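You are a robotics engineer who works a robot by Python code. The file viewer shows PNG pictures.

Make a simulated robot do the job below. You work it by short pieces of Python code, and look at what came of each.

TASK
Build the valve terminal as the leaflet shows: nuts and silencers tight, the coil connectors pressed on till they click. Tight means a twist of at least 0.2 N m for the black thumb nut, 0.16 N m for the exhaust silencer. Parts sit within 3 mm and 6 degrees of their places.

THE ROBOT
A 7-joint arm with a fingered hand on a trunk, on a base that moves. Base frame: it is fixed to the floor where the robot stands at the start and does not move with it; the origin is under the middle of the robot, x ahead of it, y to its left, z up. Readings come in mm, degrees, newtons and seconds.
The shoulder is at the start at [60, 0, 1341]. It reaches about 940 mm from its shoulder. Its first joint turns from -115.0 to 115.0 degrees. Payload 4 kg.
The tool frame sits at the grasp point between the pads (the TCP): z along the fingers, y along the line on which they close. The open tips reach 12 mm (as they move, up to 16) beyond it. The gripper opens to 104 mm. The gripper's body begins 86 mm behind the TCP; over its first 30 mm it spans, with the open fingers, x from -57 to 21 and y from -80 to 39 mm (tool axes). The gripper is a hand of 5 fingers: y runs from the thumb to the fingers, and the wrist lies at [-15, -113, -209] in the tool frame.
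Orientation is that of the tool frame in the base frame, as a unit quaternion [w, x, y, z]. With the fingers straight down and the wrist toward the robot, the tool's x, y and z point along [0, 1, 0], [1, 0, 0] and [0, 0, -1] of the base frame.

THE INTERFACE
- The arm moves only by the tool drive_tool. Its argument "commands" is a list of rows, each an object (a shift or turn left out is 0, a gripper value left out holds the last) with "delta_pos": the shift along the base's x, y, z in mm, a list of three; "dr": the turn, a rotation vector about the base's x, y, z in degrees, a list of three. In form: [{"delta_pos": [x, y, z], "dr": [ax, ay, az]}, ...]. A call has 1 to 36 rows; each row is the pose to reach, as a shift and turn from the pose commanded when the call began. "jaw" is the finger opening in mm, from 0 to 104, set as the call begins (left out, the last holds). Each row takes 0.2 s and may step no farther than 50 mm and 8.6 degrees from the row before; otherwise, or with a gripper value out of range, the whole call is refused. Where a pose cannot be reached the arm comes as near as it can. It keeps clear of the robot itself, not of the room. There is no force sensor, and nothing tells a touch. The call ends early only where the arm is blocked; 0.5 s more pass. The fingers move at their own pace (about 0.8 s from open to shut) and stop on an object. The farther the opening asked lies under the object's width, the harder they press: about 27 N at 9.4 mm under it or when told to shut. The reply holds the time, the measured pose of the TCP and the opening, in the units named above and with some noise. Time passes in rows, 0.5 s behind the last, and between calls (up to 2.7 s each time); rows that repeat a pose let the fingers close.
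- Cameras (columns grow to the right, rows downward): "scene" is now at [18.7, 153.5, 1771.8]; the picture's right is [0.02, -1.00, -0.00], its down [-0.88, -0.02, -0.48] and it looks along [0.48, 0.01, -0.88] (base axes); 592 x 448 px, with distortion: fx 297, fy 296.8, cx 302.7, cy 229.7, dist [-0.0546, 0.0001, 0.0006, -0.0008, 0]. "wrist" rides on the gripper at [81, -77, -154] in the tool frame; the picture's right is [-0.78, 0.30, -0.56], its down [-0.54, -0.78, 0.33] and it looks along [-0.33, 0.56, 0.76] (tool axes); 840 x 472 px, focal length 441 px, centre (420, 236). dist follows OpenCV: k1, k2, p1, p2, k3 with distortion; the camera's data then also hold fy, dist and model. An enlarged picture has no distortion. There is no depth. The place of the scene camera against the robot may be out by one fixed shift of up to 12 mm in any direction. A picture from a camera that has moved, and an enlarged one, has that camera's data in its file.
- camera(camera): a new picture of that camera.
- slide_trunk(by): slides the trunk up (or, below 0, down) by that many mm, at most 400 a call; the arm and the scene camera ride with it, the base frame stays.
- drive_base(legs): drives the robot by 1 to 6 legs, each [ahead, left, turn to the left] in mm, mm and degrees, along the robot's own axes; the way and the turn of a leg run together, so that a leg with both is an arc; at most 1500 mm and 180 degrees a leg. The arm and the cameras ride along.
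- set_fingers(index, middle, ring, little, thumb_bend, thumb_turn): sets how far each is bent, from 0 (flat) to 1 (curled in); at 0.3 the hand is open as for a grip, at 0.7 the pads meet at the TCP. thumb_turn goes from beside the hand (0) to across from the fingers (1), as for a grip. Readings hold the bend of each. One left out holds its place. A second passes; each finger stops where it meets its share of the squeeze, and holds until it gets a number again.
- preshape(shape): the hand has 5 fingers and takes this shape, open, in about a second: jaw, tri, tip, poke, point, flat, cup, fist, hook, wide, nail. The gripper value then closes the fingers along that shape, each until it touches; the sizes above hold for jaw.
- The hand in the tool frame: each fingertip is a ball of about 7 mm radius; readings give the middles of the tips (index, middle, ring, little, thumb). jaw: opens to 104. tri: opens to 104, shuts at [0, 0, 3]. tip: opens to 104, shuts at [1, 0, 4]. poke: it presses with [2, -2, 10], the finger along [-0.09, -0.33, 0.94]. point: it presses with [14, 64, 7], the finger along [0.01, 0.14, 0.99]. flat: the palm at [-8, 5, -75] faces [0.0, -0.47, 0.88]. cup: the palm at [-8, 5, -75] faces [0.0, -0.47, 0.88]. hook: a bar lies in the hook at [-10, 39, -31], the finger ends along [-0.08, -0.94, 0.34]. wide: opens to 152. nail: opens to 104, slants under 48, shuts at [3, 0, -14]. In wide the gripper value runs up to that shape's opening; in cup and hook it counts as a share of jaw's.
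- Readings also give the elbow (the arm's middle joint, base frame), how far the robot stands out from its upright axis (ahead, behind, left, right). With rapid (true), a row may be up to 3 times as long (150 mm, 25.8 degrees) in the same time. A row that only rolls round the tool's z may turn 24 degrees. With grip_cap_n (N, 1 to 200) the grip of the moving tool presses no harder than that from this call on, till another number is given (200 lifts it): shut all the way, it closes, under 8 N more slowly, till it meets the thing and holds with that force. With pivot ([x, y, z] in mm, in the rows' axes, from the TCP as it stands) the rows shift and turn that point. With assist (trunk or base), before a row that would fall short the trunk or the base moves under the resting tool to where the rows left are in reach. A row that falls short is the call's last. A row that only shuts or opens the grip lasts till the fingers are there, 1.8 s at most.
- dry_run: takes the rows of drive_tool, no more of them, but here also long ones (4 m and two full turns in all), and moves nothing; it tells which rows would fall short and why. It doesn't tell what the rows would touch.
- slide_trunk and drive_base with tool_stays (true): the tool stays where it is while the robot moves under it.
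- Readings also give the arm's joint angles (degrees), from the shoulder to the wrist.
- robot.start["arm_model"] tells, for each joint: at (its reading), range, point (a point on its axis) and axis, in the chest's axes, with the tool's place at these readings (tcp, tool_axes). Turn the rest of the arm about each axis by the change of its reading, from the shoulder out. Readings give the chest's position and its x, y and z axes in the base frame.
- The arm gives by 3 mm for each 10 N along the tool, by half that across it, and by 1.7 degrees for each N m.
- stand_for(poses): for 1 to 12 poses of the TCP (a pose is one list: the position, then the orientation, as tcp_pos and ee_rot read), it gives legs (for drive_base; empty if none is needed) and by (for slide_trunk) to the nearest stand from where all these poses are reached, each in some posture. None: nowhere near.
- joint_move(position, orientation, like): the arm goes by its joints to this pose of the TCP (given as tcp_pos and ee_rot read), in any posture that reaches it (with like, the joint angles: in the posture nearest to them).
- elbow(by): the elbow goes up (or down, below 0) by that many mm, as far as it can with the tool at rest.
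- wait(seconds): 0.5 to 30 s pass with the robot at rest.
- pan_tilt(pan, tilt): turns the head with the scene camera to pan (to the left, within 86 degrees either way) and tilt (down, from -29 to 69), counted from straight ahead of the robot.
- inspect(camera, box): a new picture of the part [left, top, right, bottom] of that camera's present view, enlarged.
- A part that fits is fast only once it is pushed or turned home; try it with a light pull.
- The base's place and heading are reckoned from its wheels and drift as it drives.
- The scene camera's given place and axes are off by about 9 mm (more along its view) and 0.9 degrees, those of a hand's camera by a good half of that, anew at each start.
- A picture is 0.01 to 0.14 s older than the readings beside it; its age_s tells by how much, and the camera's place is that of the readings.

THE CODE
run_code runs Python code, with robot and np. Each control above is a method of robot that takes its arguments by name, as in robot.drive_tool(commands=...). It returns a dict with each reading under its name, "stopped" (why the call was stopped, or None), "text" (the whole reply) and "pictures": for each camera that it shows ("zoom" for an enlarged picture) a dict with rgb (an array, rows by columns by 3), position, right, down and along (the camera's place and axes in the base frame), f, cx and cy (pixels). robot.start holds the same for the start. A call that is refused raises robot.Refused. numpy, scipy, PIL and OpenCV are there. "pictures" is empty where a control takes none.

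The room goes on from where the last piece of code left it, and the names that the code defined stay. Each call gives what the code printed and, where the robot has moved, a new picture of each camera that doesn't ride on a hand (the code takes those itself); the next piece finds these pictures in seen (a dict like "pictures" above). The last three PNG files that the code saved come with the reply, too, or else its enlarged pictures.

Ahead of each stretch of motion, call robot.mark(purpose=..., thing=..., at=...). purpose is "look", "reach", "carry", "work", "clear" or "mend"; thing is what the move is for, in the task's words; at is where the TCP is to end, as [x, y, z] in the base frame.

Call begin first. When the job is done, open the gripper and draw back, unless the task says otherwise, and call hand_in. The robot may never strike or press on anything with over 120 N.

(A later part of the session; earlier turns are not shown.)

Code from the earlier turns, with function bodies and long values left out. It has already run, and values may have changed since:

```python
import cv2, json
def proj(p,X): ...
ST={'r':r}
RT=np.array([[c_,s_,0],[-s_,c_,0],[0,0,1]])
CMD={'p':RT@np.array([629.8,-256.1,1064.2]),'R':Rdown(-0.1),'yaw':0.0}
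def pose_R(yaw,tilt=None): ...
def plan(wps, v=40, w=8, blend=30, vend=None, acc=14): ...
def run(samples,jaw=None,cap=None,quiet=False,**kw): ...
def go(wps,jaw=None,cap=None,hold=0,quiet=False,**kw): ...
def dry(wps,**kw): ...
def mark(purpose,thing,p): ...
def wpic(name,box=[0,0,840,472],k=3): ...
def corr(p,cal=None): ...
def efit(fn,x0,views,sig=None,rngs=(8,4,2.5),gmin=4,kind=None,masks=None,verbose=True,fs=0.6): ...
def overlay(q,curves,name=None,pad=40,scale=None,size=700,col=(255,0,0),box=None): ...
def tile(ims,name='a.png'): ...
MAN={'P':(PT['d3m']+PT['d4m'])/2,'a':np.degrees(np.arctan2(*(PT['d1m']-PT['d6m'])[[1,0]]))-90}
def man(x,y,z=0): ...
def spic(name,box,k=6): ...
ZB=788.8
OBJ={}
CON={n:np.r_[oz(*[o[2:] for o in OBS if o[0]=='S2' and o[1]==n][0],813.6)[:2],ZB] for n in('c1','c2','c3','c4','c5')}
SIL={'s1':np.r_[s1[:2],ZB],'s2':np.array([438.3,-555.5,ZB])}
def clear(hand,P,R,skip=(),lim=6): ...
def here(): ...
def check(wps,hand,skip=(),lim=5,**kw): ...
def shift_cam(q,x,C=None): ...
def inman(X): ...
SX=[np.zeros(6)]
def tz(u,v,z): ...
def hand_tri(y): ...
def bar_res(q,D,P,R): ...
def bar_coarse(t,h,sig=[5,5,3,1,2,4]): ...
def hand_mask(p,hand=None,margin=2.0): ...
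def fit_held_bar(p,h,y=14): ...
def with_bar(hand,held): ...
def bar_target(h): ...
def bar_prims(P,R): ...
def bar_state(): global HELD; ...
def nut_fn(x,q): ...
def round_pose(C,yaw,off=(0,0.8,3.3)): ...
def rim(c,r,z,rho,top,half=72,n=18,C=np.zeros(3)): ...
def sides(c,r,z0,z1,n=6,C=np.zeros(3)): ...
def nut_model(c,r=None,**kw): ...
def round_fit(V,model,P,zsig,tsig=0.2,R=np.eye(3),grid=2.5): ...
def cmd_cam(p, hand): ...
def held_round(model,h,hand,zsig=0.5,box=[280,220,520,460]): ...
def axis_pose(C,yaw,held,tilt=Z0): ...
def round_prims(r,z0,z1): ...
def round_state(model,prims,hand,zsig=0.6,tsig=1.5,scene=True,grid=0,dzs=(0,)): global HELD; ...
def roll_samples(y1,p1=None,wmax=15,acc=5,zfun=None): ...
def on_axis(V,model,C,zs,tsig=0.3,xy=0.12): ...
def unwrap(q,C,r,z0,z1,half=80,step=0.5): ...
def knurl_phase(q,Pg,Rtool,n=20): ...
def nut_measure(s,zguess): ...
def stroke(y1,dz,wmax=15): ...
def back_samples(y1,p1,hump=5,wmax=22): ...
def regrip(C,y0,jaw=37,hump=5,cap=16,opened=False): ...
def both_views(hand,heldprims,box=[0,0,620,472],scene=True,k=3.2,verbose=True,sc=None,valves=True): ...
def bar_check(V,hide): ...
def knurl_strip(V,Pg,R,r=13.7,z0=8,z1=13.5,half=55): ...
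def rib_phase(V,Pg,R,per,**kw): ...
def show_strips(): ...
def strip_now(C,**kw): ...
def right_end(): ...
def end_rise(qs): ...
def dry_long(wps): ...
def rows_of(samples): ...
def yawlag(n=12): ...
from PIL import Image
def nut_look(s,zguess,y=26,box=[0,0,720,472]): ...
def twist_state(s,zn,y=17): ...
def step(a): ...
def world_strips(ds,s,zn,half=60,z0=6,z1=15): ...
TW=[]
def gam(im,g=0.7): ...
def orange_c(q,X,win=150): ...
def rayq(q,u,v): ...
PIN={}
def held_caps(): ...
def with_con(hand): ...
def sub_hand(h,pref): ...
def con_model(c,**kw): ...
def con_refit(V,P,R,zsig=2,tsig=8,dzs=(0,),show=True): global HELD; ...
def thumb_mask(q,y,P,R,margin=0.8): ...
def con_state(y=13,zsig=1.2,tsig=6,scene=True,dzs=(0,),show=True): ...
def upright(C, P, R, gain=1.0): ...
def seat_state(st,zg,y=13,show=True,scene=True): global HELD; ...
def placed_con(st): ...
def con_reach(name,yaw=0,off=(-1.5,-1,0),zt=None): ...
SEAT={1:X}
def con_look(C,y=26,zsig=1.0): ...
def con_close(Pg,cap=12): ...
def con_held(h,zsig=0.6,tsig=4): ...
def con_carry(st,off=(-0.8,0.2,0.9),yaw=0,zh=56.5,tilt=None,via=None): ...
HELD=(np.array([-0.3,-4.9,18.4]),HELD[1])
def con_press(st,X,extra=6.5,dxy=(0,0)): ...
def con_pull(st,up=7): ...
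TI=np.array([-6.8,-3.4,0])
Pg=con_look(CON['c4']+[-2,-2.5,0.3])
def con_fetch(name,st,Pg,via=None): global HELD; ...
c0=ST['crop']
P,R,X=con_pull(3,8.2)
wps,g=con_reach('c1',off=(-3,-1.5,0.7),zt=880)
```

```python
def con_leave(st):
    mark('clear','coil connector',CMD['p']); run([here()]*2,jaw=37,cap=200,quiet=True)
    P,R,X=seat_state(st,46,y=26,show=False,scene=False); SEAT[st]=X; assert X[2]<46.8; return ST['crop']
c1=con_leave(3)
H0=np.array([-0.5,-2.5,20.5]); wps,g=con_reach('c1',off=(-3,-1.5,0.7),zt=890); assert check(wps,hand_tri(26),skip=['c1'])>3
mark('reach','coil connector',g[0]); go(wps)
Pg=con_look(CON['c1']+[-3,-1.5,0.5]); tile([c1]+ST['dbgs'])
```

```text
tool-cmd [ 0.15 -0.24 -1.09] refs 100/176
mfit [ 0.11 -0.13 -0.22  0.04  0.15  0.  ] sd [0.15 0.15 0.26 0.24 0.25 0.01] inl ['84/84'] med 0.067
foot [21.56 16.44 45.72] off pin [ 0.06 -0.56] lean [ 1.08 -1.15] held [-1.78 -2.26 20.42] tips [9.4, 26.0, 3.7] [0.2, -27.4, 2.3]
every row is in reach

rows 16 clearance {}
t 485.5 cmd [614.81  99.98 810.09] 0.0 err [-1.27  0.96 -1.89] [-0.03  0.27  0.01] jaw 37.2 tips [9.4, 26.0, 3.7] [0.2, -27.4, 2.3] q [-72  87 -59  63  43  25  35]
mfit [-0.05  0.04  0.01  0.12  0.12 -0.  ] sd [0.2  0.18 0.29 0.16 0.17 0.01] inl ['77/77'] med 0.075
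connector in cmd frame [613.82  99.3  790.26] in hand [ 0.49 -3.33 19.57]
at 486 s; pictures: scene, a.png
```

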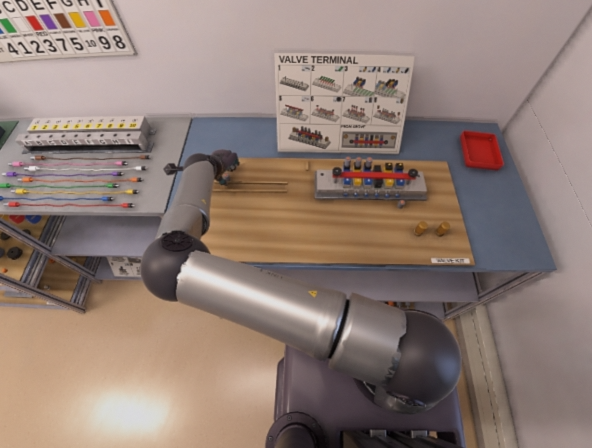

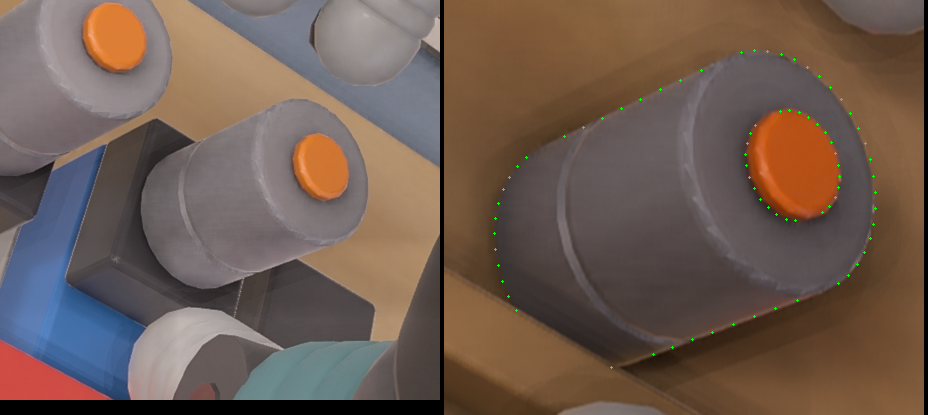

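```python
H0=np.array([-0.2,-3.4,20.2])
def con_fetch(name,st,Pg,via=None):
    global HELD
    HELD=con_close(Pg); d0=ST['dbgs']; tile(d0); assert abs(HELD[0][2]-H0[2])<2 and np.hypot(*HELD[0][:2])<7
    del OBJ[name]; HELD=(HELD[0]+[-0.2,0,0],HELD[1]); wps,tgt=con_carry(st,off=(0,0.3,0.9),zh=56.0,via=via); assert check(wps,with_con(hand_tri(14)),v=38)>2.5
    mark('carry','coil connector',tgt[0]+[0,0,-10]); run([here()]+plan(wps,v=38))
    P,R,X=con_state(y=15,zsig=0.5,scene=False,show=False); print('off pin',X[:2]-PIN[st]); tile(d0+ST['dbgs']); return P,R,X
P,R,X=con_fetch('c1',5,Pg,via=[(np.array([618,-170,930.]),0,TI)])
```

```text
t 487.7 cmd [614.81 100.71 810.68] 0.0 err [-0.99  0.3  -1.58] [0.06 0.32 0.12] jaw 9.1 tips [8.8, 7.5, 3.0] [-0.1, -14.3, 3.4] q [-72  87 -59  63  43  25  35]
mfit [-0.04  0.07  0.11  0.    0.04 -0.  ] sd [0.15 0.19 0.34 0.32 0.27 0.01] inl ['63/63'] med 0.050
held [-1.29 -1.63 20.8 ] tilt [-4.84  5.52] [[8.8, 7.5, 3.0], [-9.6, 11.1, 4.1], [-25.3, -7.3, -63.7], [-36.1, -6.5, -67.7], [-0.1, -14.3, 3.4]]
every row is in reach

rows 18 clearance {('rails', 'con'): (-0.7, (615, 101, 814, 0)), ('v5', 'con'): (3.6, (621, -402, 902, 0))}
Traceback (most recent call last):
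  File "code178", line 8, in <module>
    P,R,X=con_fetch('c1',5,Pg,via=[(np.array([618,-170,930.]),0,TI)])
          ~~~~~~~~~^^^^^^^^^^^^^^^^^^^^^^^^^^^^^^^^^^^^^^^^^^^^^^^^^^
  File "code178", line 5, in con_fetch
    del OBJ[name]; HELD=(HELD[0]+[-0.2,0,0],HELD[1]); wps,tgt=con_carry(st,off=(0,0.3,0.9),zh=56.0,via=via); assert check(wps,with_con(hand_tri(14)),v=38)>2.5
                                                                                                                    ^^^^^^^^^^^^^^^^^^^^^^^^^^^^^^^^^^^^^^^^^^
AssertionError
at 488 s; pictures: scene, a.png
```

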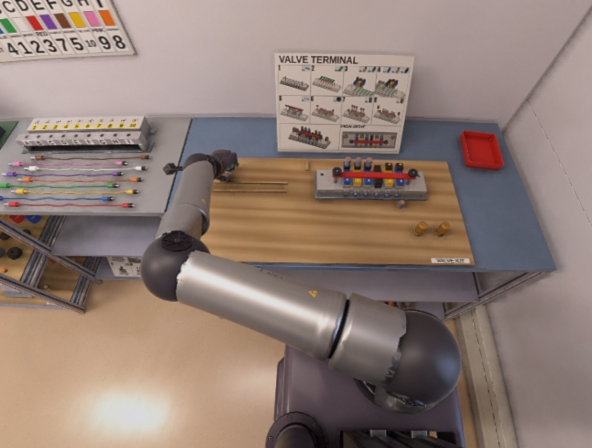

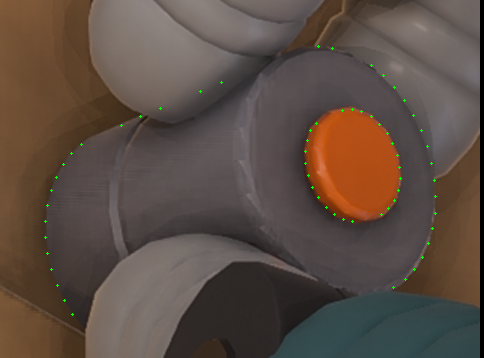

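```python
wps,tgt=con_carry(5,off=(0,0.3,0.9),zh=56.0,via=[(np.array([620,-170,930.]),0,TI)]); wps[0]=(wps[0][0]+[1.5,0,0],)+wps[0][1:]
assert check(wps,with_con(hand_tri(14)),skip=['rails'],v=38)>2.5
mark('carry','coil connector',tgt[0]+[0,0,-10]); run([here()]+plan(wps,v=38))
P,R,X=con_state(y=15,zsig=0.5,scene=False); print('off pin',X[:2]-PIN[5])
```

```text
every row is in reach

rows 18 clearance {('v5', 'con'): (3.6, (621, -402, 902, 0))}
t 492.9 cmd [ 621.25 -402.37  902.2 ] 0.0 err [ 0.37  1.72 -0.8 ] [0.07 0.32 0.02] jaw 9.0 tips [9.4, 5.9, 2.7] [-0.1, -14.3, 3.4] q [ 20  44  10 104  -7 -11 -10]
tool-cmd [-0.09 -0.02 -0.65] refs 174/239
mfit [ 0.15 -0.14 -0.26  0.07  0.11 -0.  ] sd [0.21 0.16 0.29 0.26 0.31 0.01] inl ['67/67'] med 0.040
part [ 21.86 -47.42  55.51] lean [-0.78 -1.58] held [-1.89 -1.12 21.62] [-5.03  5.79]
off pin [ 0.43 -0.18]
at 493 s; pictures: scene, a.png
```

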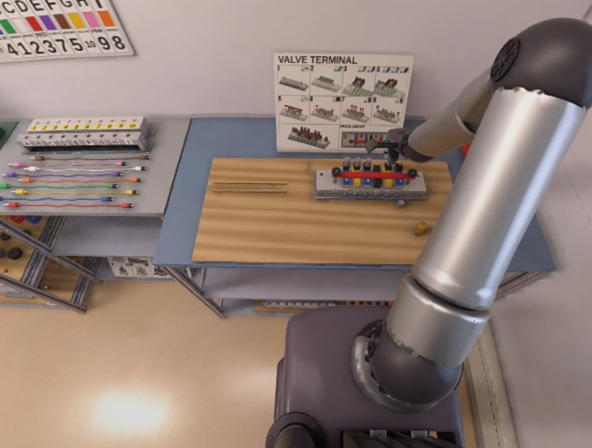

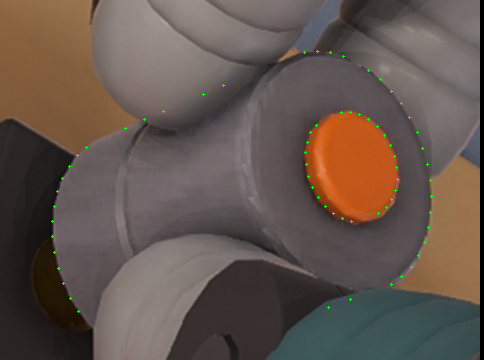

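```python
print(RT@np.array(ST['r']['elbow']))
r=robot.camera(camera='scene'); ps=r['pictures']['scene']; print({k:v for k,v in ps.items() if k!='rgb'})
Image.fromarray(cv2.resize(ps['rgb'],None,fx=2.5,fy=2.5,interpolation=cv2.INTER_CUBIC)).save('a.png')
def sray(u,v):
    K=np.array([[297,0,302.7],[0,296.8,229.7],[0,0,1]]); xy=cv2.undistortPoints(np.array([[[u,v]]],float),K,np.array([-0.0546,0.0001,0.0006,-0.0008,0]))[0,0]
    return RT@np.array(ps['position']),RT@(np.array(ps['along'])+xy[0]*np.array(ps['right'])+xy[1]*np.array(ps['down']))
for u,v,z in((489,320,0),(515,440,0),(552,268,775),(500,122,775)):
    o,d=sray(u,v); print(u,v,o+d*(z-o[2])/d[2])
```

```text
[ 290.34 -399.24 1391.8 ]
{'position': array([  99.9, -124.4, 1570.9]), 'right': array([ 0.53, -0.85,  0.  ]), 'down': array([-0.74, -0.47, -0.48]), 'along': array([ 0.4 ,  0.25, -0.88]), 'f': 297.0, 'cx': 302.7, 'cy': 229.7, 'fy': 296.8, 'dist': array([-0.05,  0.  ,  0.  , -0.  ,  0.  ]), 'model': 'radial', 'age_s': 0.029}
489 320 [  347.16 -1140.91     0.  ]
515 440 [ -198.91 -1130.65     0.  ]
552 268 [ 336.65 -895.42  775.  ]
500 122 [ 954.93 -928.13  775.  ]
at 493 s; pictures: a.png
```

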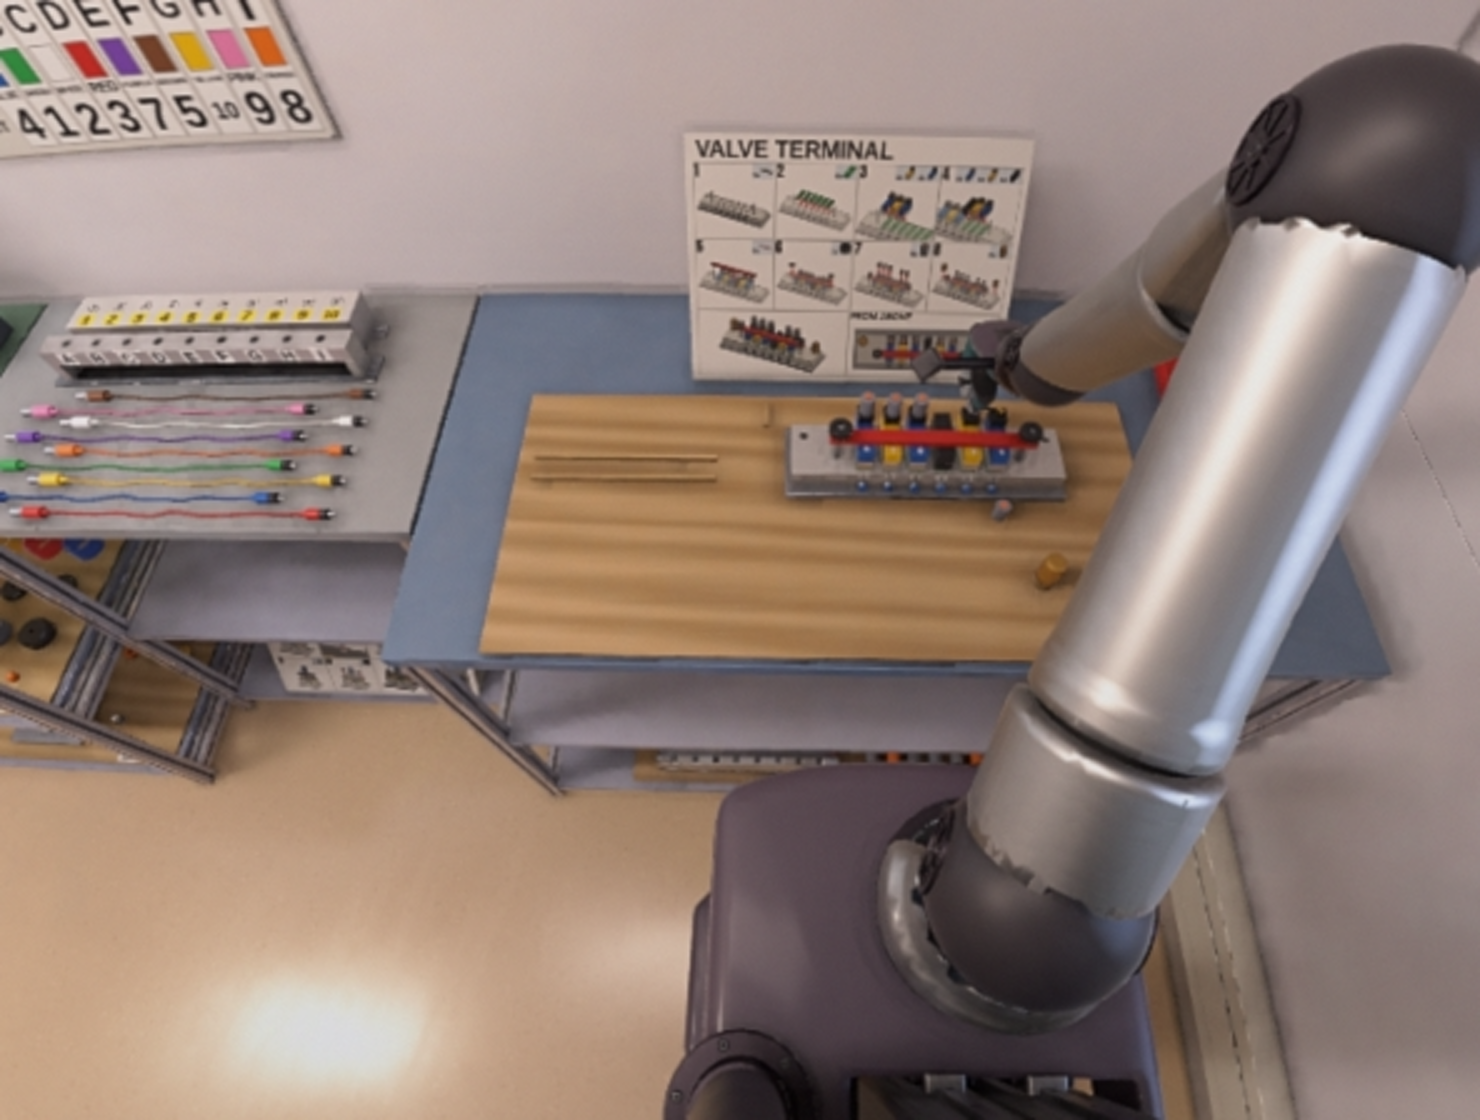

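```python
P,R,X=con_press(5,X,dxy=(-0.2,0.0)); c0=ST['crop']
assert X[2]<46.9
P,R,X=con_pull(5,8.2); tile([c0,ST['crop']])
```

```text
t 494.7 cmd [ 621.05 -402.38  886.39] 0.0 err [-0.04 -0.25  2.31] [-0.08  0.11  0.11] jaw 8.9 tips [9.4, 5.9, 2.7] [-0.1, -14.3, 3.4] q [ 21  46  11 103  -5 -12 -12]
tool-cmd [ 0.6  -0.36  3.35] refs 167/238
mfit [ 0.2  -0.18 -0.31  0.06  0.09  0.  ] sd [0.19 0.14 0.25 0.26 0.32 0.01] inl ['68/68'] med 0.050
foot [ 21.75 -47.89  45.11] off pin [ 0.32 -0.65] lean [ 1.01 -1.16] held [-2.08 -1.64 20.16] tips [9.4, 5.9, 2.7] [-0.1, -14.3, 3.4]
t 495.9 cmd [ 621.05 -402.38  894.59] 0.0 err [-1.18 -0.96 -3.99] [-0.09  0.37  0.11] jaw 8.3 tips [9.0, 8.0, 3.9] [-0.1, -14.3, 3.4] q [ 21  46  11 103  -5 -12 -12]
tool-cmd [-0.2  -0.24 -3.11] refs 149/222
mfit [ 0.16 -0.16 -0.29  0.06  0.16  0.  ] sd [0.19 0.15 0.26 0.25 0.32 0.01] inl ['69/69'] med 0.057
foot [ 21.64 -47.8   45.3 ] off pin [ 0.22 -0.57] lean [ 0.8  -1.09] held [-2.02 -1.04 21.78] tips [9.0, 8.0, 3.9] [-0.1, -14.3, 3.4]
at 496 s; pictures: scene, a.png
```

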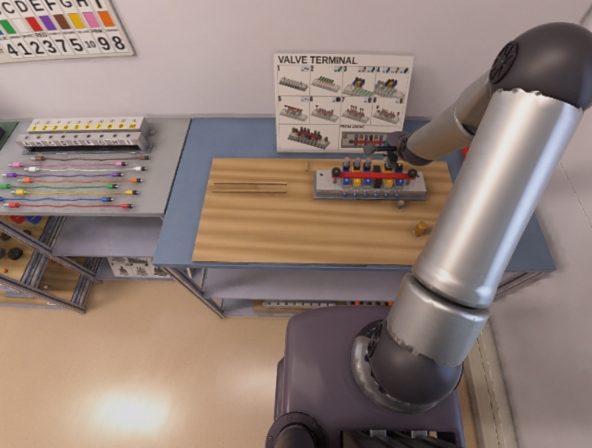

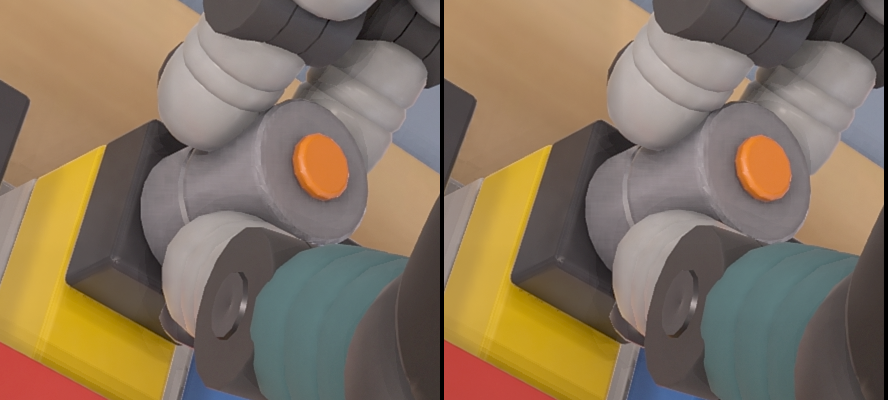

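```python
placed_con(5); print(OBJ['man']); print(inman(CON['c3']))
H0=np.array([-0.8,-2.2,19.0])
for yaw in(-135,-120,-105,-90,-75,-60,-45,45,60,75,90,105,120):
    Rr=pose_R(yaw,TI); pp=CON['c3']-Rr@H0
    print(yaw,[clear(hand_tri(y),pp,Rr,['c3'],12) for y in(26,14)])
# refine c3 from the stored view
for q in (TW[-1]['V'][0],ST['V'][0]):
    c=proj(q,CON['c3']+[0,0,25])[0]; print(c,q['rgb'].shape)
s=spic('tmpS',[360,170,459,245]); q=shift_cam(corr(s),SX[0]); o=orange_c(q,CON['c3']+[0,0,25.5],win=30); d=rayq(q,*o[:2]); print(q['position']+d*(ZB+25-q['position'][2])/d[2]); tile([s['rgb']])
```

```text
[('box', array([ 600.29, -358.34,  806.58]), np.float64(0.4586734073130998), (39, 168, 18)), ('box', array([ 600.29, -358.34,  793.58]), np.float64(0.4586734073130998), (52, 176, 5))]
[-72.5  -90.   -35.78]
-135 [[('man', 'thD', -4.2), ('g6', 'thP', 2.9), ('g5', 'thP', 5.7), ('v5', 'thM', -3.8), ('v6', 'thM', -5.2), ('bar', 'thM', 5.0)], [('man', 'thP', 0.2), ('g6', 'thP', 6.1), ('g5', 'thP', 9.9), ('v5', 'thM', -3.8), ('v6', 'thM', -5.2), ('bar', 'thM', 5.0)]]
-120 [[('man', 'thD', -1.3), ('g6', 'thP', 11.5), ('g5', 'thP', 9.6), ('v5', 'thM', 1.0), ('v6', 'thM', 5.0)], [('man', 'thD', 4.7), ('v5', 'thM', 1.0), ('v6', 'thM', 5.0)]]
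-105 [[('man', 'thD', 4.1), ('v5', 'thM', 10.0)], [('man', 'thD', 7.6), ('v5', 'thM', 10.0)]]
-90 [[('man', 'idxD', 7.3)], [('man', 'idxD', 6.4)]]
-75 [[('man', 'idxD', 3.4)], [('man', 'idxD', 3.9)]]
-60 [[('man', 'idxM', -0.5), ('nR', 'idxP', 11.2)], [('man', 'idxD', 2.4)]]
-45 [[('man', 'idxM', -5.8), ('g6', 'idxM', 11.6), ('v6', 'idxP', 5.9), ('bar', 'idxP', 10.4), ('nR', 'idxP', 10.0)], [('man', 'idxM', -0.6), ('g6', 'idxM', 10.3), ('v6', 'idxP', 5.4), ('nR', 'idxP', 11.6)]]
45 [[('man', 'midM', -2.7), ('g6', 'midM', 4.2), ('g5', 'midM', 8.9), ('v5', 'midP', 5.3), ('v6', 'rinP', -1.6), ('bar', 'litP', 9.4), ('nR', 'litP', 5.3)], [('man', 'midM', 3.0), ('g6', 'midM', 9.3), ('v5', 'midP', 8.9), ('v6', 'rinP', -1.6), ('bar', 'litP', 9.4), ('nR', 'litP', 5.3)]]
60 [[('man', 'midM', 3.5), ('g6', 'midM', 11.7), ('g5', 'midM', 11.1), ('v5', 'midP', 8.6), ('v6', 'litP', -1.1), ('bar', 'litP', 6.6), ('nR', 'litP', 5.8)], [('man', 'midD', 4.7), ('v5', 'midP', 11.0), ('v6', 'litP', -1.1), ('bar', 'litP', 6.6), ('nR', 'litP', 5.8)]]
75 [[('man', 'midD', 5.6), ('v5', 'rinP', 10.0), ('v6', 'litP', -4.9), ('bar', 'litP', 6.2), ('nR', 'palm2', 10.4)], [('man', 'midD', 6.6), ('v5', 'rinP', 10.0), ('v6', 'litP', -4.9), ('bar', 'litP', 6.2), ('nR', 'palm2', 10.4)]]
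90 [[('man', 'midD', 10.1), ('v5', 'rinP', 11.0), ('v6', 'litP', -2.9), ('bar', 'litP', 8.5), ('nR', 'litD', 10.0)], [('man', 'midD', 9.3), ('v5', 'rinP', 11.0), ('v6', 'litP', -2.9), ('bar', 'litP', 8.5), ('nR', 'litD', 10.0)]]
105 [[('man', 'thD', 8.6), ('v5', 'litP', 5.8), ('v6', 'litM', -0.1), ('bar', 'litD', 11.2), ('nR', 'litD', 9.5)], [('man', 'thD', 11.9), ('v5', 'litP', 5.8), ('v6', 'litM', -0.1), ('bar', 'litD', 11.2), ('nR', 'litD', 9.5)]]
120 [[('man', 'thD', 2.5), ('v5', 'litP', 8.7), ('v6', 'litD', 1.3), ('bar', 'litD', 10.4)], [('man', 'thD', 8.5), ('v5', 'litP', 8.7), ('v6', 'litD', 1.3), ('bar', 'litD', 10.4)]]
[1748.89  504.28] (1650, 2520, 3)
[1231.73 2068.36] (1650, 2520, 3)
[ 528.13 -448.68  813.8 ]
at 496 s; pictures: a.png
```

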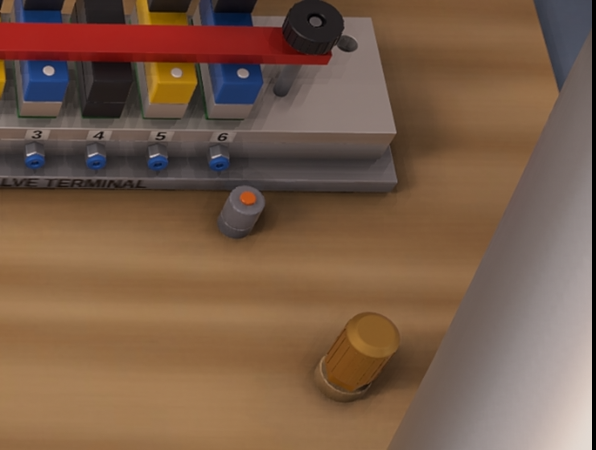

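```python
OBJ['fit']=[('box',man(-46,112-32*k,-15),MAN['a'],(9,6.5,8)) for k in range(1,7)]
c1=con_leave(5)
yaw=-92; C=CON['c3']+[0.3,-0.3,0.8]; g=(C-pose_R(yaw,TI)@H0,yaw,TI)
wps=[(CMD['p']+[0,0,30],0,TI),(np.r_[g[0][:2]+[-3,0],915],-75,TI),(g[0]+[-2,0,50],yaw,TI),g]
print(dry(wps)[:100]); c=check(wps,hand_tri(26),skip=['c3'],lim=8); assert c>4
mark('reach','coil connector',g[0]); go(wps)
Pg=con_look(C); tile([c1]+ST['dbgs'])
```

```text
tool-cmd [-0.17 -0.16 -1.05] refs 161/226
mfit [ 0.1  -0.11 -0.21  0.06  0.14  0.  ] sd [0.15 0.15 0.26 0.25 0.25 0.01] inl ['84/84'] med 0.067
foot [ 21.53 -47.67  45.46] off pin [ 0.11 -0.43] lean [ 1.05 -1.16] held [-1.87 -1.38 23.65] tips [10.2, 25.4, 4.0] [-0.4, -27.7, 2.7]
every row is in reach

rows 16 clearance {('fit', 'thD'): (5.9, (531, -449, 813, -92)), ('fit', 'thP'): (3.7, (531, -449, 809, -92))}
Traceback (most recent call last):
  File "code183", line 5, in <module>
    print(dry(wps)[:100]); c=check(wps,hand_tri(26),skip=['c3'],lim=8); assert c>4
                                                                               ^^^
AssertionError
at 497 s; pictures: scene, 2419_zoom.png, 2420_zoom.png, 2421_zoom.png
```

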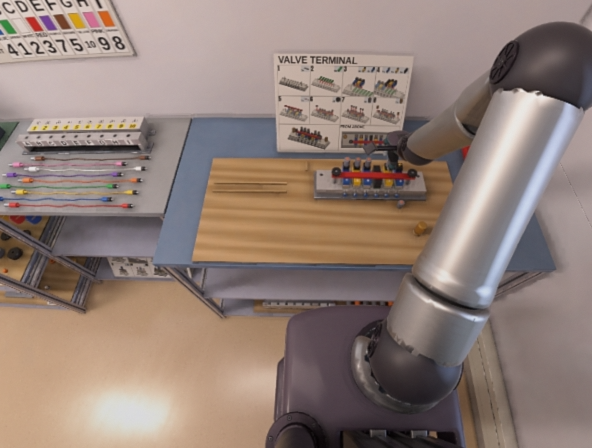

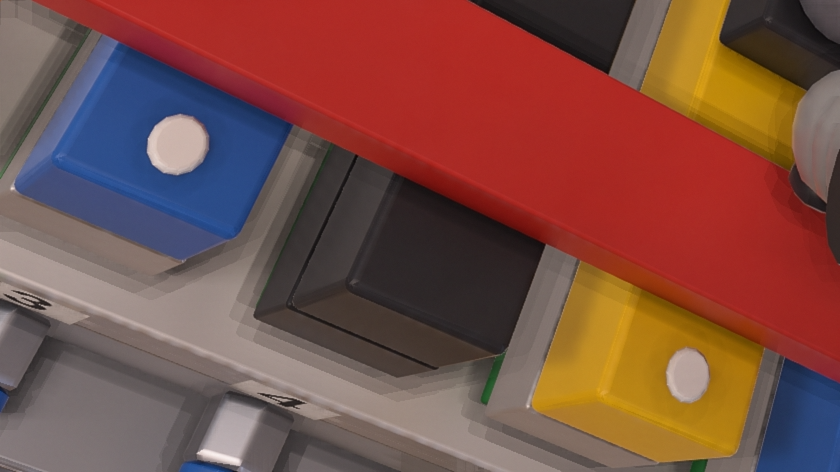

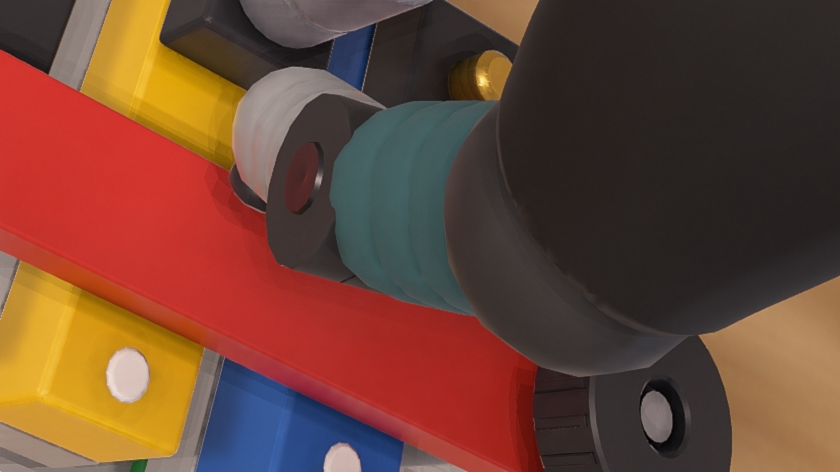

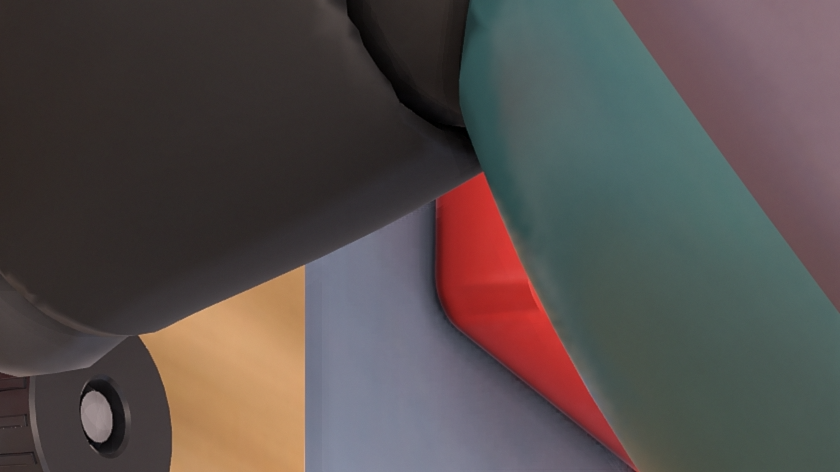

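```python
yaw=-86; g=(C-pose_R(yaw,TI)@H0+[-0.8,0,0],yaw,TI)
wps=[(CMD['p']+[0,0,30],0,TI),(np.r_[g[0][:2]+[-3,0],915],-70,TI),(g[0]+[-2,0,50],yaw,TI),g]
print(dry(wps)[:100]); c=check(wps,hand_tri(26),skip=['c3'],lim=8); assert c>4
mark('reach','coil connector',g[0]); go(wps)
Pg=con_look(C); tile([c1]+ST['dbgs'])
```

```text
every row is in reach

rows 15 clearance {('man', 'idxD'): (7.0, (530, -449, 809, -86)), ('fit', 'thP'): (7.8, (530, -449, 809, -86))}
t 501.0 cmd [ 529.94 -449.01  808.65] -86.0 err [-1.26  0.59 -0.55] [ 0.05 -0.04  0.05] jaw 37.4 tips [10.2, 25.4, 4.0] [-0.7, -26.3, 3.6] q [-46  94 -70  95  55  42  59]
mfit [-0.25 -0.27 -0.48  0.23 -0.03 -0.  ] sd [0.26 0.29 0.39 0.17 0.17 0.01] inl ['70/70'] med 0.117
connector in cmd frame [ 528.36 -451.18  788.03] in hand [-0.49 -0.41 20.78]
at 501 s; pictures: scene, a.png
```

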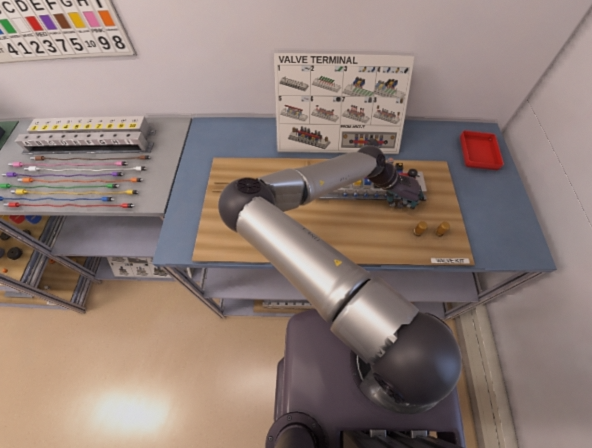

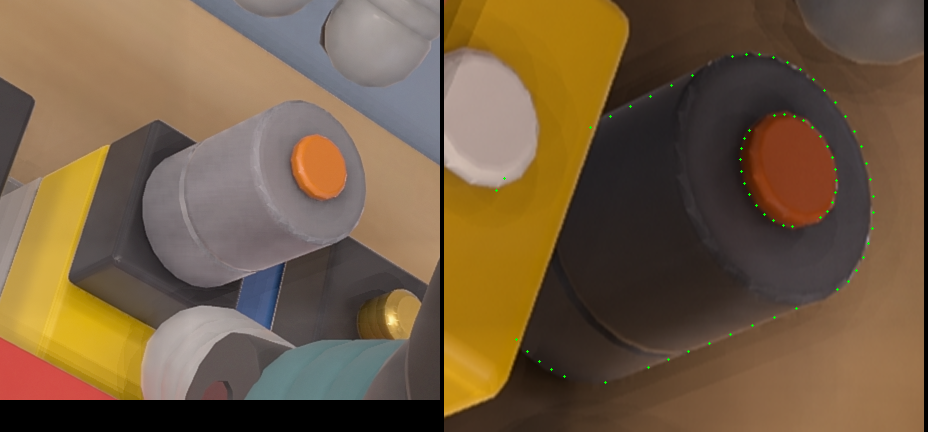

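```python
Pg2=np.array([528.9,-450.5,789.2]); HELD=con_close(Pg2); d0=ST['dbgs']
del OBJ['c3']; HELD=(np.array([np.clip(HELD[0][0],-2,1),np.clip(HELD[0][1],-4,-1),19.3]),CMD['R'].T)
wps,tgt=con_carry(6,off=(0,0.3,0.9),zh=56.5,via=[(np.r_[CMD['p'][:2]+[-2,0],922],-62,TI)]); c=check(wps,with_con(hand_tri(14)),v=34,lim=6); tile(d0)
```

```text
t 502.6 cmd [ 530.82 -450.3   808.25] -86.0 err [-1.15  1.39 -1.75] [ 0.06 -0.04  0.16] jaw 9.3 tips [8.8, 8.9, 5.0] [-0.4, -15.3, 3.2] q [-46  94 -70  95  55  42  59]
mfit [ 0.36 -0.02 -0.18 -0.18  0.68 -0.  ] sd [0.3  0.41 0.48 0.63 0.43 0.01] inl ['49/49'] med 0.093
held [ 0.13 -2.36 19.  ] tilt [-6.87  7.48] [[8.8, 8.9, 5.0], [-9.4, 11.1, 4.4], [-24.8, -6.0, -56.6], [-35.7, -7.6, -63.2], [-0.4, -15.3, 3.2]]
every row is in reach

rows 14 clearance {('v6', 'con'): (4.1, (622, -437, 901, 0))}
at 503 s; pictures: scene, a.png
```

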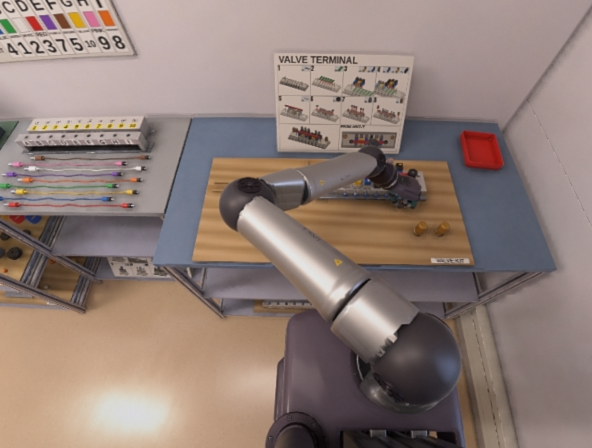

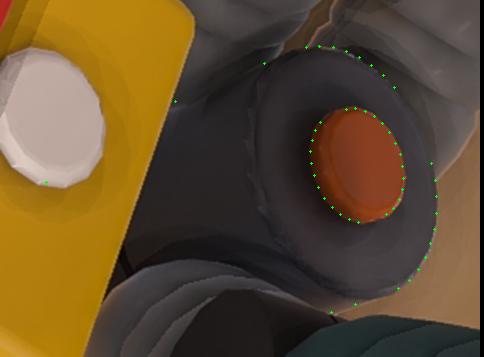

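```python
HELD=(np.array([-0.8,-1.8,19.3]),HELD[1]); wps,tgt=con_carry(6,off=(0,0.3,0.9),zh=56.2,via=[(np.r_[CMD['p'][:2]+[-2,0],922],-62,TI)])
mark('carry','coil connector',tgt[0]+[0,0,-10]); run([here()]+plan(wps,v=34))
P,R,X=con_state(y=15,zsig=0.5,scene=False); print('off pin',X[:2]-PIN[6])
```

```text
every row is in reach

t 506.2 cmd [ 621.89 -436.12  900.98] 0.0 err [-1.42  0.47 -1.68] [-0.21  0.15 -0.25] jaw 8.5 tips [9.6, 8.5, 3.5] [0.2, -13.9, 3.1] q [ 29  46  17 102  -4 -10 -20]
tool-cmd [-0.82  0.04 -1.12] refs 181/262
mfit [ 0.19 -0.16 -0.31  0.1   0.15  0.  ] sd [0.21 0.16 0.29 0.26 0.3  0.01] inl ['63/63'] med 0.047
part [ 20.92 -79.71  55.21] lean [-0.35 -3.21] held [-0.52 -1.59 20.1 ] [-6.82  6.43]
off pin [-0.53  0.49]
at 506 s; pictures: scene, a.png
```

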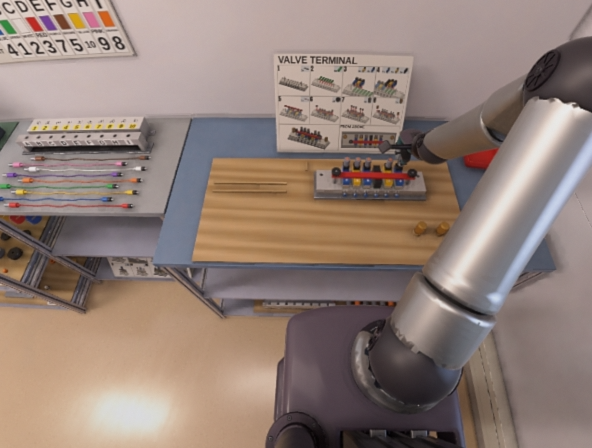

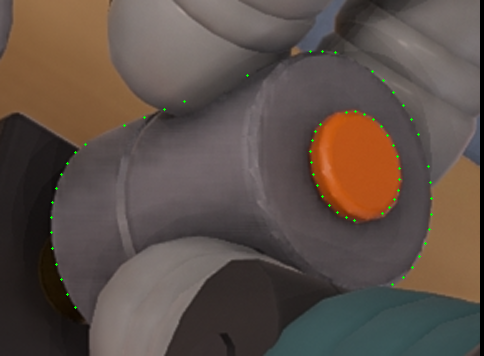

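```python
w=upright(man(PIN[6][0]+0.1,PIN[6][1]-0.4,54.4),P,R,gain=0.65); print(w)
mark('work','coil connector',w[0]+[0,0,-8.5]); L=54.4+0.4-46.2+6.5
e=np.r_[w[0],w[1],w[2]]; h=here()
run([h+(e-h)*0.55,e]+[e+np.r_[0,0,-L*u,0,0,0,0] for u in (0.08,0.24,0.44,0.64,0.82,0.94,1.0)])
P,R,X=seat_state(6,46.5,y=15,show=False,scene=False); c0=ST['crop']
assert X[2]<46.9
P,R,X=con_pull(6,8.2); tile([c0,ST['crop']])
```

```text
(array([ 622.6 , -436.27,  900.1 ]), np.float64(0.13074205988548243), array([-6.58, -5.5 ,  0.  ]))
t 508.3 cmd [ 622.6  -436.27  885.  ] 0.1 err [-1.38 -0.07  2.1 ] [ 0.14 -0.26 -0.3 ] jaw 8.5 tips [7.8, 7.4, 3.8] [-0.1, -14.9, 2.0] q [ 26  48  13 102  -2 -12 -20]
tool-cmd [-0.08  0.26  3.72] refs 175/258
mfit [ 0.13 -0.16 -0.24  0.04  0.15  0.  ] sd [0.19 0.15 0.25 0.26 0.32 0.01] inl ['63/63'] med 0.046
foot [ 21.57 -80.86  45.44] off pin [ 0.12 -0.65] lean [ 0.42 -0.95] held [-1.18 -2.25 18.76] tips [7.8, 7.4, 3.8] [-0.1, -14.9, 2.0]
t 509.2 cmd [ 622.6  -436.27  893.2 ] 0.1 err [-1.56  0.39 -4.2 ] [ 0.07  0.1  -0.27] jaw 8.5 tips [9.1, 8.4, 4.7] [-0.4, -13.5, 2.9] q [ 26  47  13 102  -2 -11 -20]
tool-cmd [-0.78  0.1  -3.13] refs 162/245
mfit [ 0.12 -0.16 -0.24  0.03  0.15 -0.  ] sd [0.17 0.15 0.24 0.26 0.31 0.01] inl ['65/65'] med 0.040
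foot [ 21.53 -81.01  45.28] off pin [ 0.08 -0.81] lean [ 0.86 -1.25] held [-1.08 -1.71 20.34] tips [9.1, 8.4, 4.7] [-0.4, -13.5, 2.9]
at 509 s; pictures: scene, a.png
```

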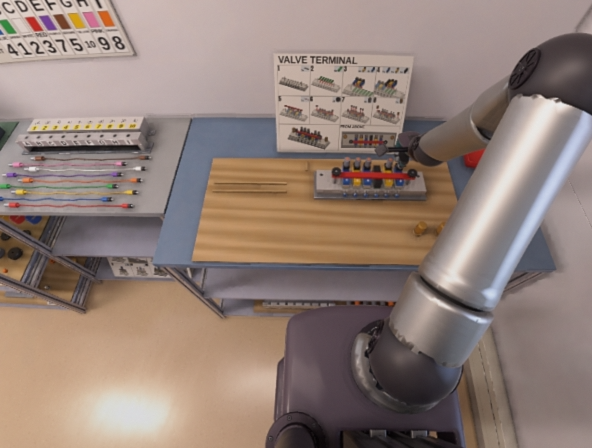

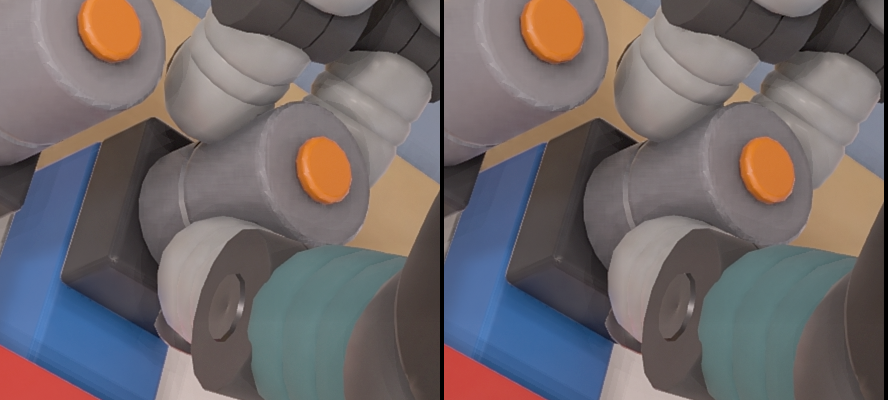

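```python
placed_con(6); print(SIL,OBJ['s1'])
q=TW[-1]['V'][0]; c=proj(q,np.array([437.3,-490.3,812]))[0].astype(int); a=gam(q['rgb'][c[1]-150:c[1]+150,c[0]-150:c[0]+150])
s=spic('tmpS',[400,205,460,250]); 
p=wpic('tmp',[0,0,840,472],k=1)
tile([cv2.resize(a,None,fx=1.6,fy=1.6,interpolation=cv2.INTER_CUBIC),gam(s['rgb']),p['rgb']])
```

```text
{'s1': array([ 437.26, -490.33,  788.8 ]), 's2': array([ 438.3, -555.5,  788.8])} [('cyl', array([ 437.26, -490.33,  812.8 ]), 0, (13, 24))]
at 509 s; pictures: a.png
```

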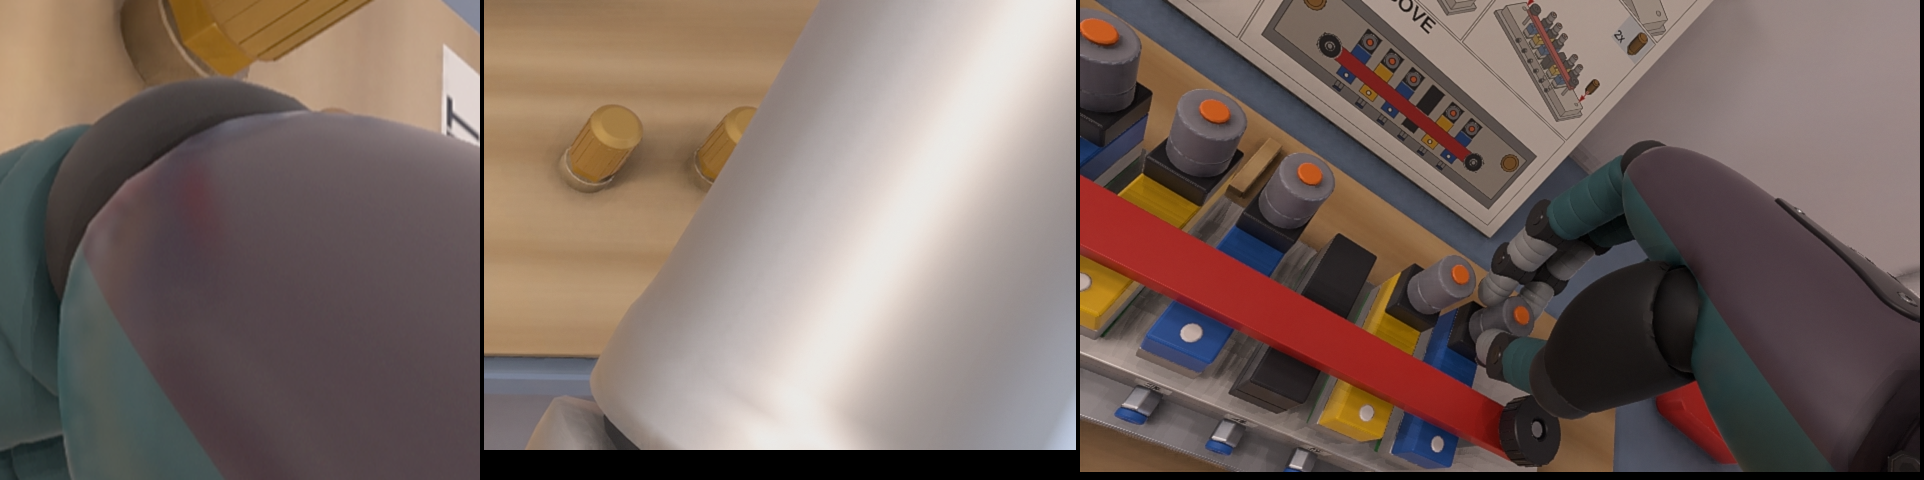

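```python
p1=wpic('tmp',[490,0,630,120],k=6); p2=wpic('tmp',[180,0,470,220],k=3)
q=TW[-1]['V'][0]; c=proj(q,np.array([437.3,-490.3,812]))[0].astype(int); a=gam(q['rgb'][c[1]-330:c[1]+20,c[0]-150:c[0]+200])
tile([gam(p1['rgb']),cv2.resize(gam(p2['rgb']),None,fx=.7,fy=.7),a])
```

```text
at 509 s; pictures: a.png
```

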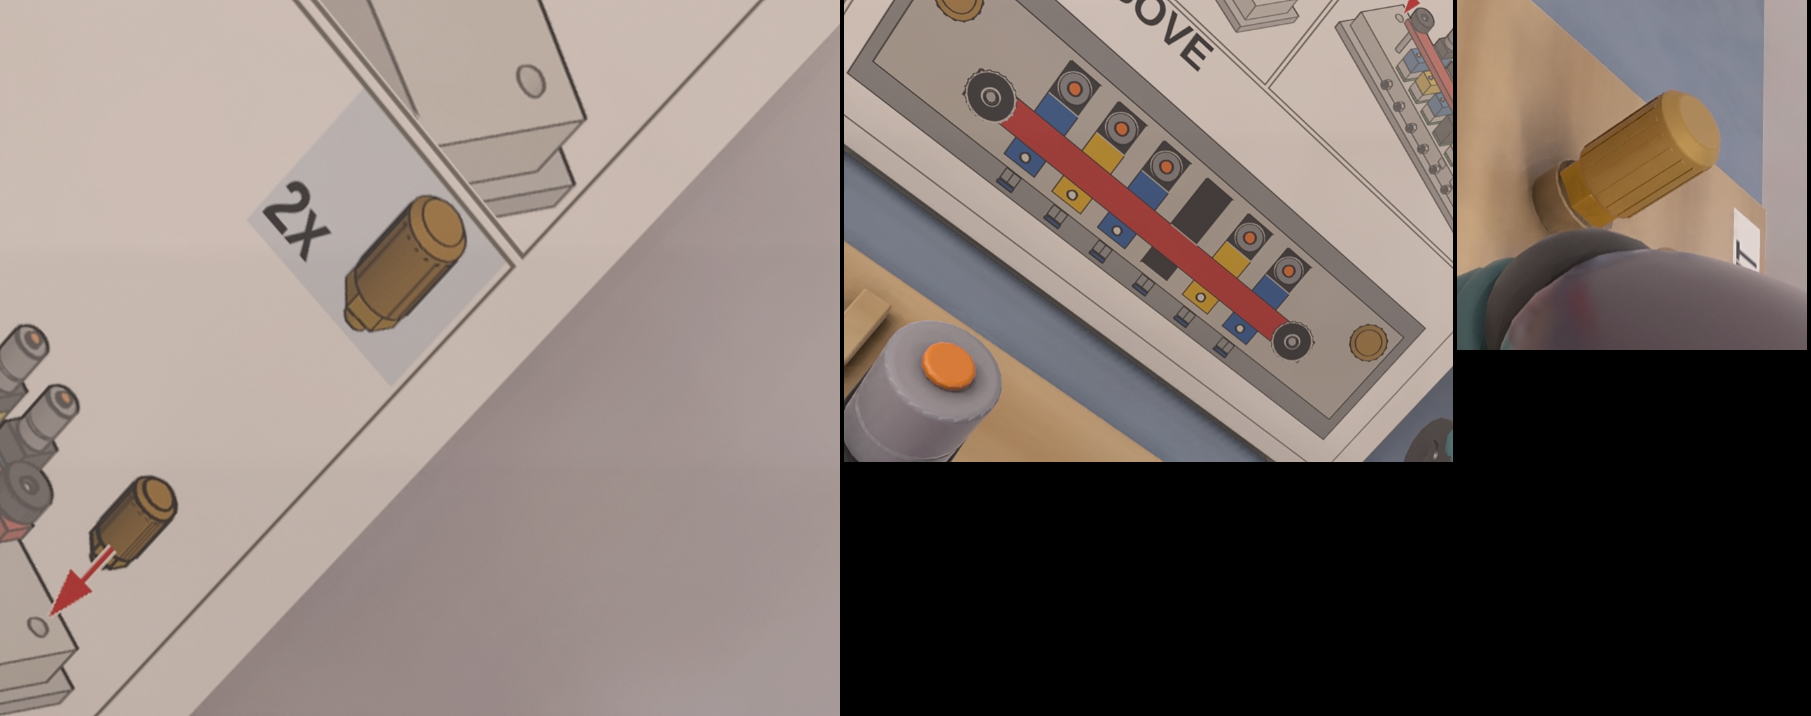

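```python
qw=TW[-1]['V'][0]; qs=shift_cam(corr(s),SX[0]); qw2=dict(qw); qw2['mask']=None
SD=dict(r=12.3,z0=16,z1=47,ch=2.5)
def sil_model(c,top=True,bot=True,**kw):
    d=dict(SD,**kw); r=d['r']; out=[rim(c,r,d['z1']-d['ch'],0.3,True,88,24)] if False else []
    out=[rim(c,r,d['z1'],d['ch']*1.2,True,85,24)]+sides(c,r,d['z0']+2,d['z1']-d['ch']-2,8)
    if bot: out.append(rim(c,r,d['z0'],0.6,False,70,18))
    return out,[]
def fn(x,q):
    C=np.r_[x[:2],ZB]; return [k+C for k in sil_model(q['position']-C,r=x[2],z0=x[3],z1=x[4])[0]]
x=efit(fn,[437.3,-490.3,12.4,16,49],[qw2,qs],sig=[3,3,1,4,4],rngs=(12,7,4,2.5))
ims=[]
for q,h in((qw,170),(qs,70)):
    c=proj(q,np.r_[x[:2],ZB+25])[0].astype(int); ims.append(overlay(q,[np.vstack(fn(x,q))],box=[c[0]-h,c[1]-h,c[0]+h,c[1]+h],size=700))
tile(ims)
```

```text
fit [ 434.6  -487.52   12.46   15.24   53.3 ] sd [0.13 0.11 0.07 0.35 0.15] n,inl,med [(8, 6, 0.46), (58, 58, 0.17)]
at 509 s; pictures: a.png
```

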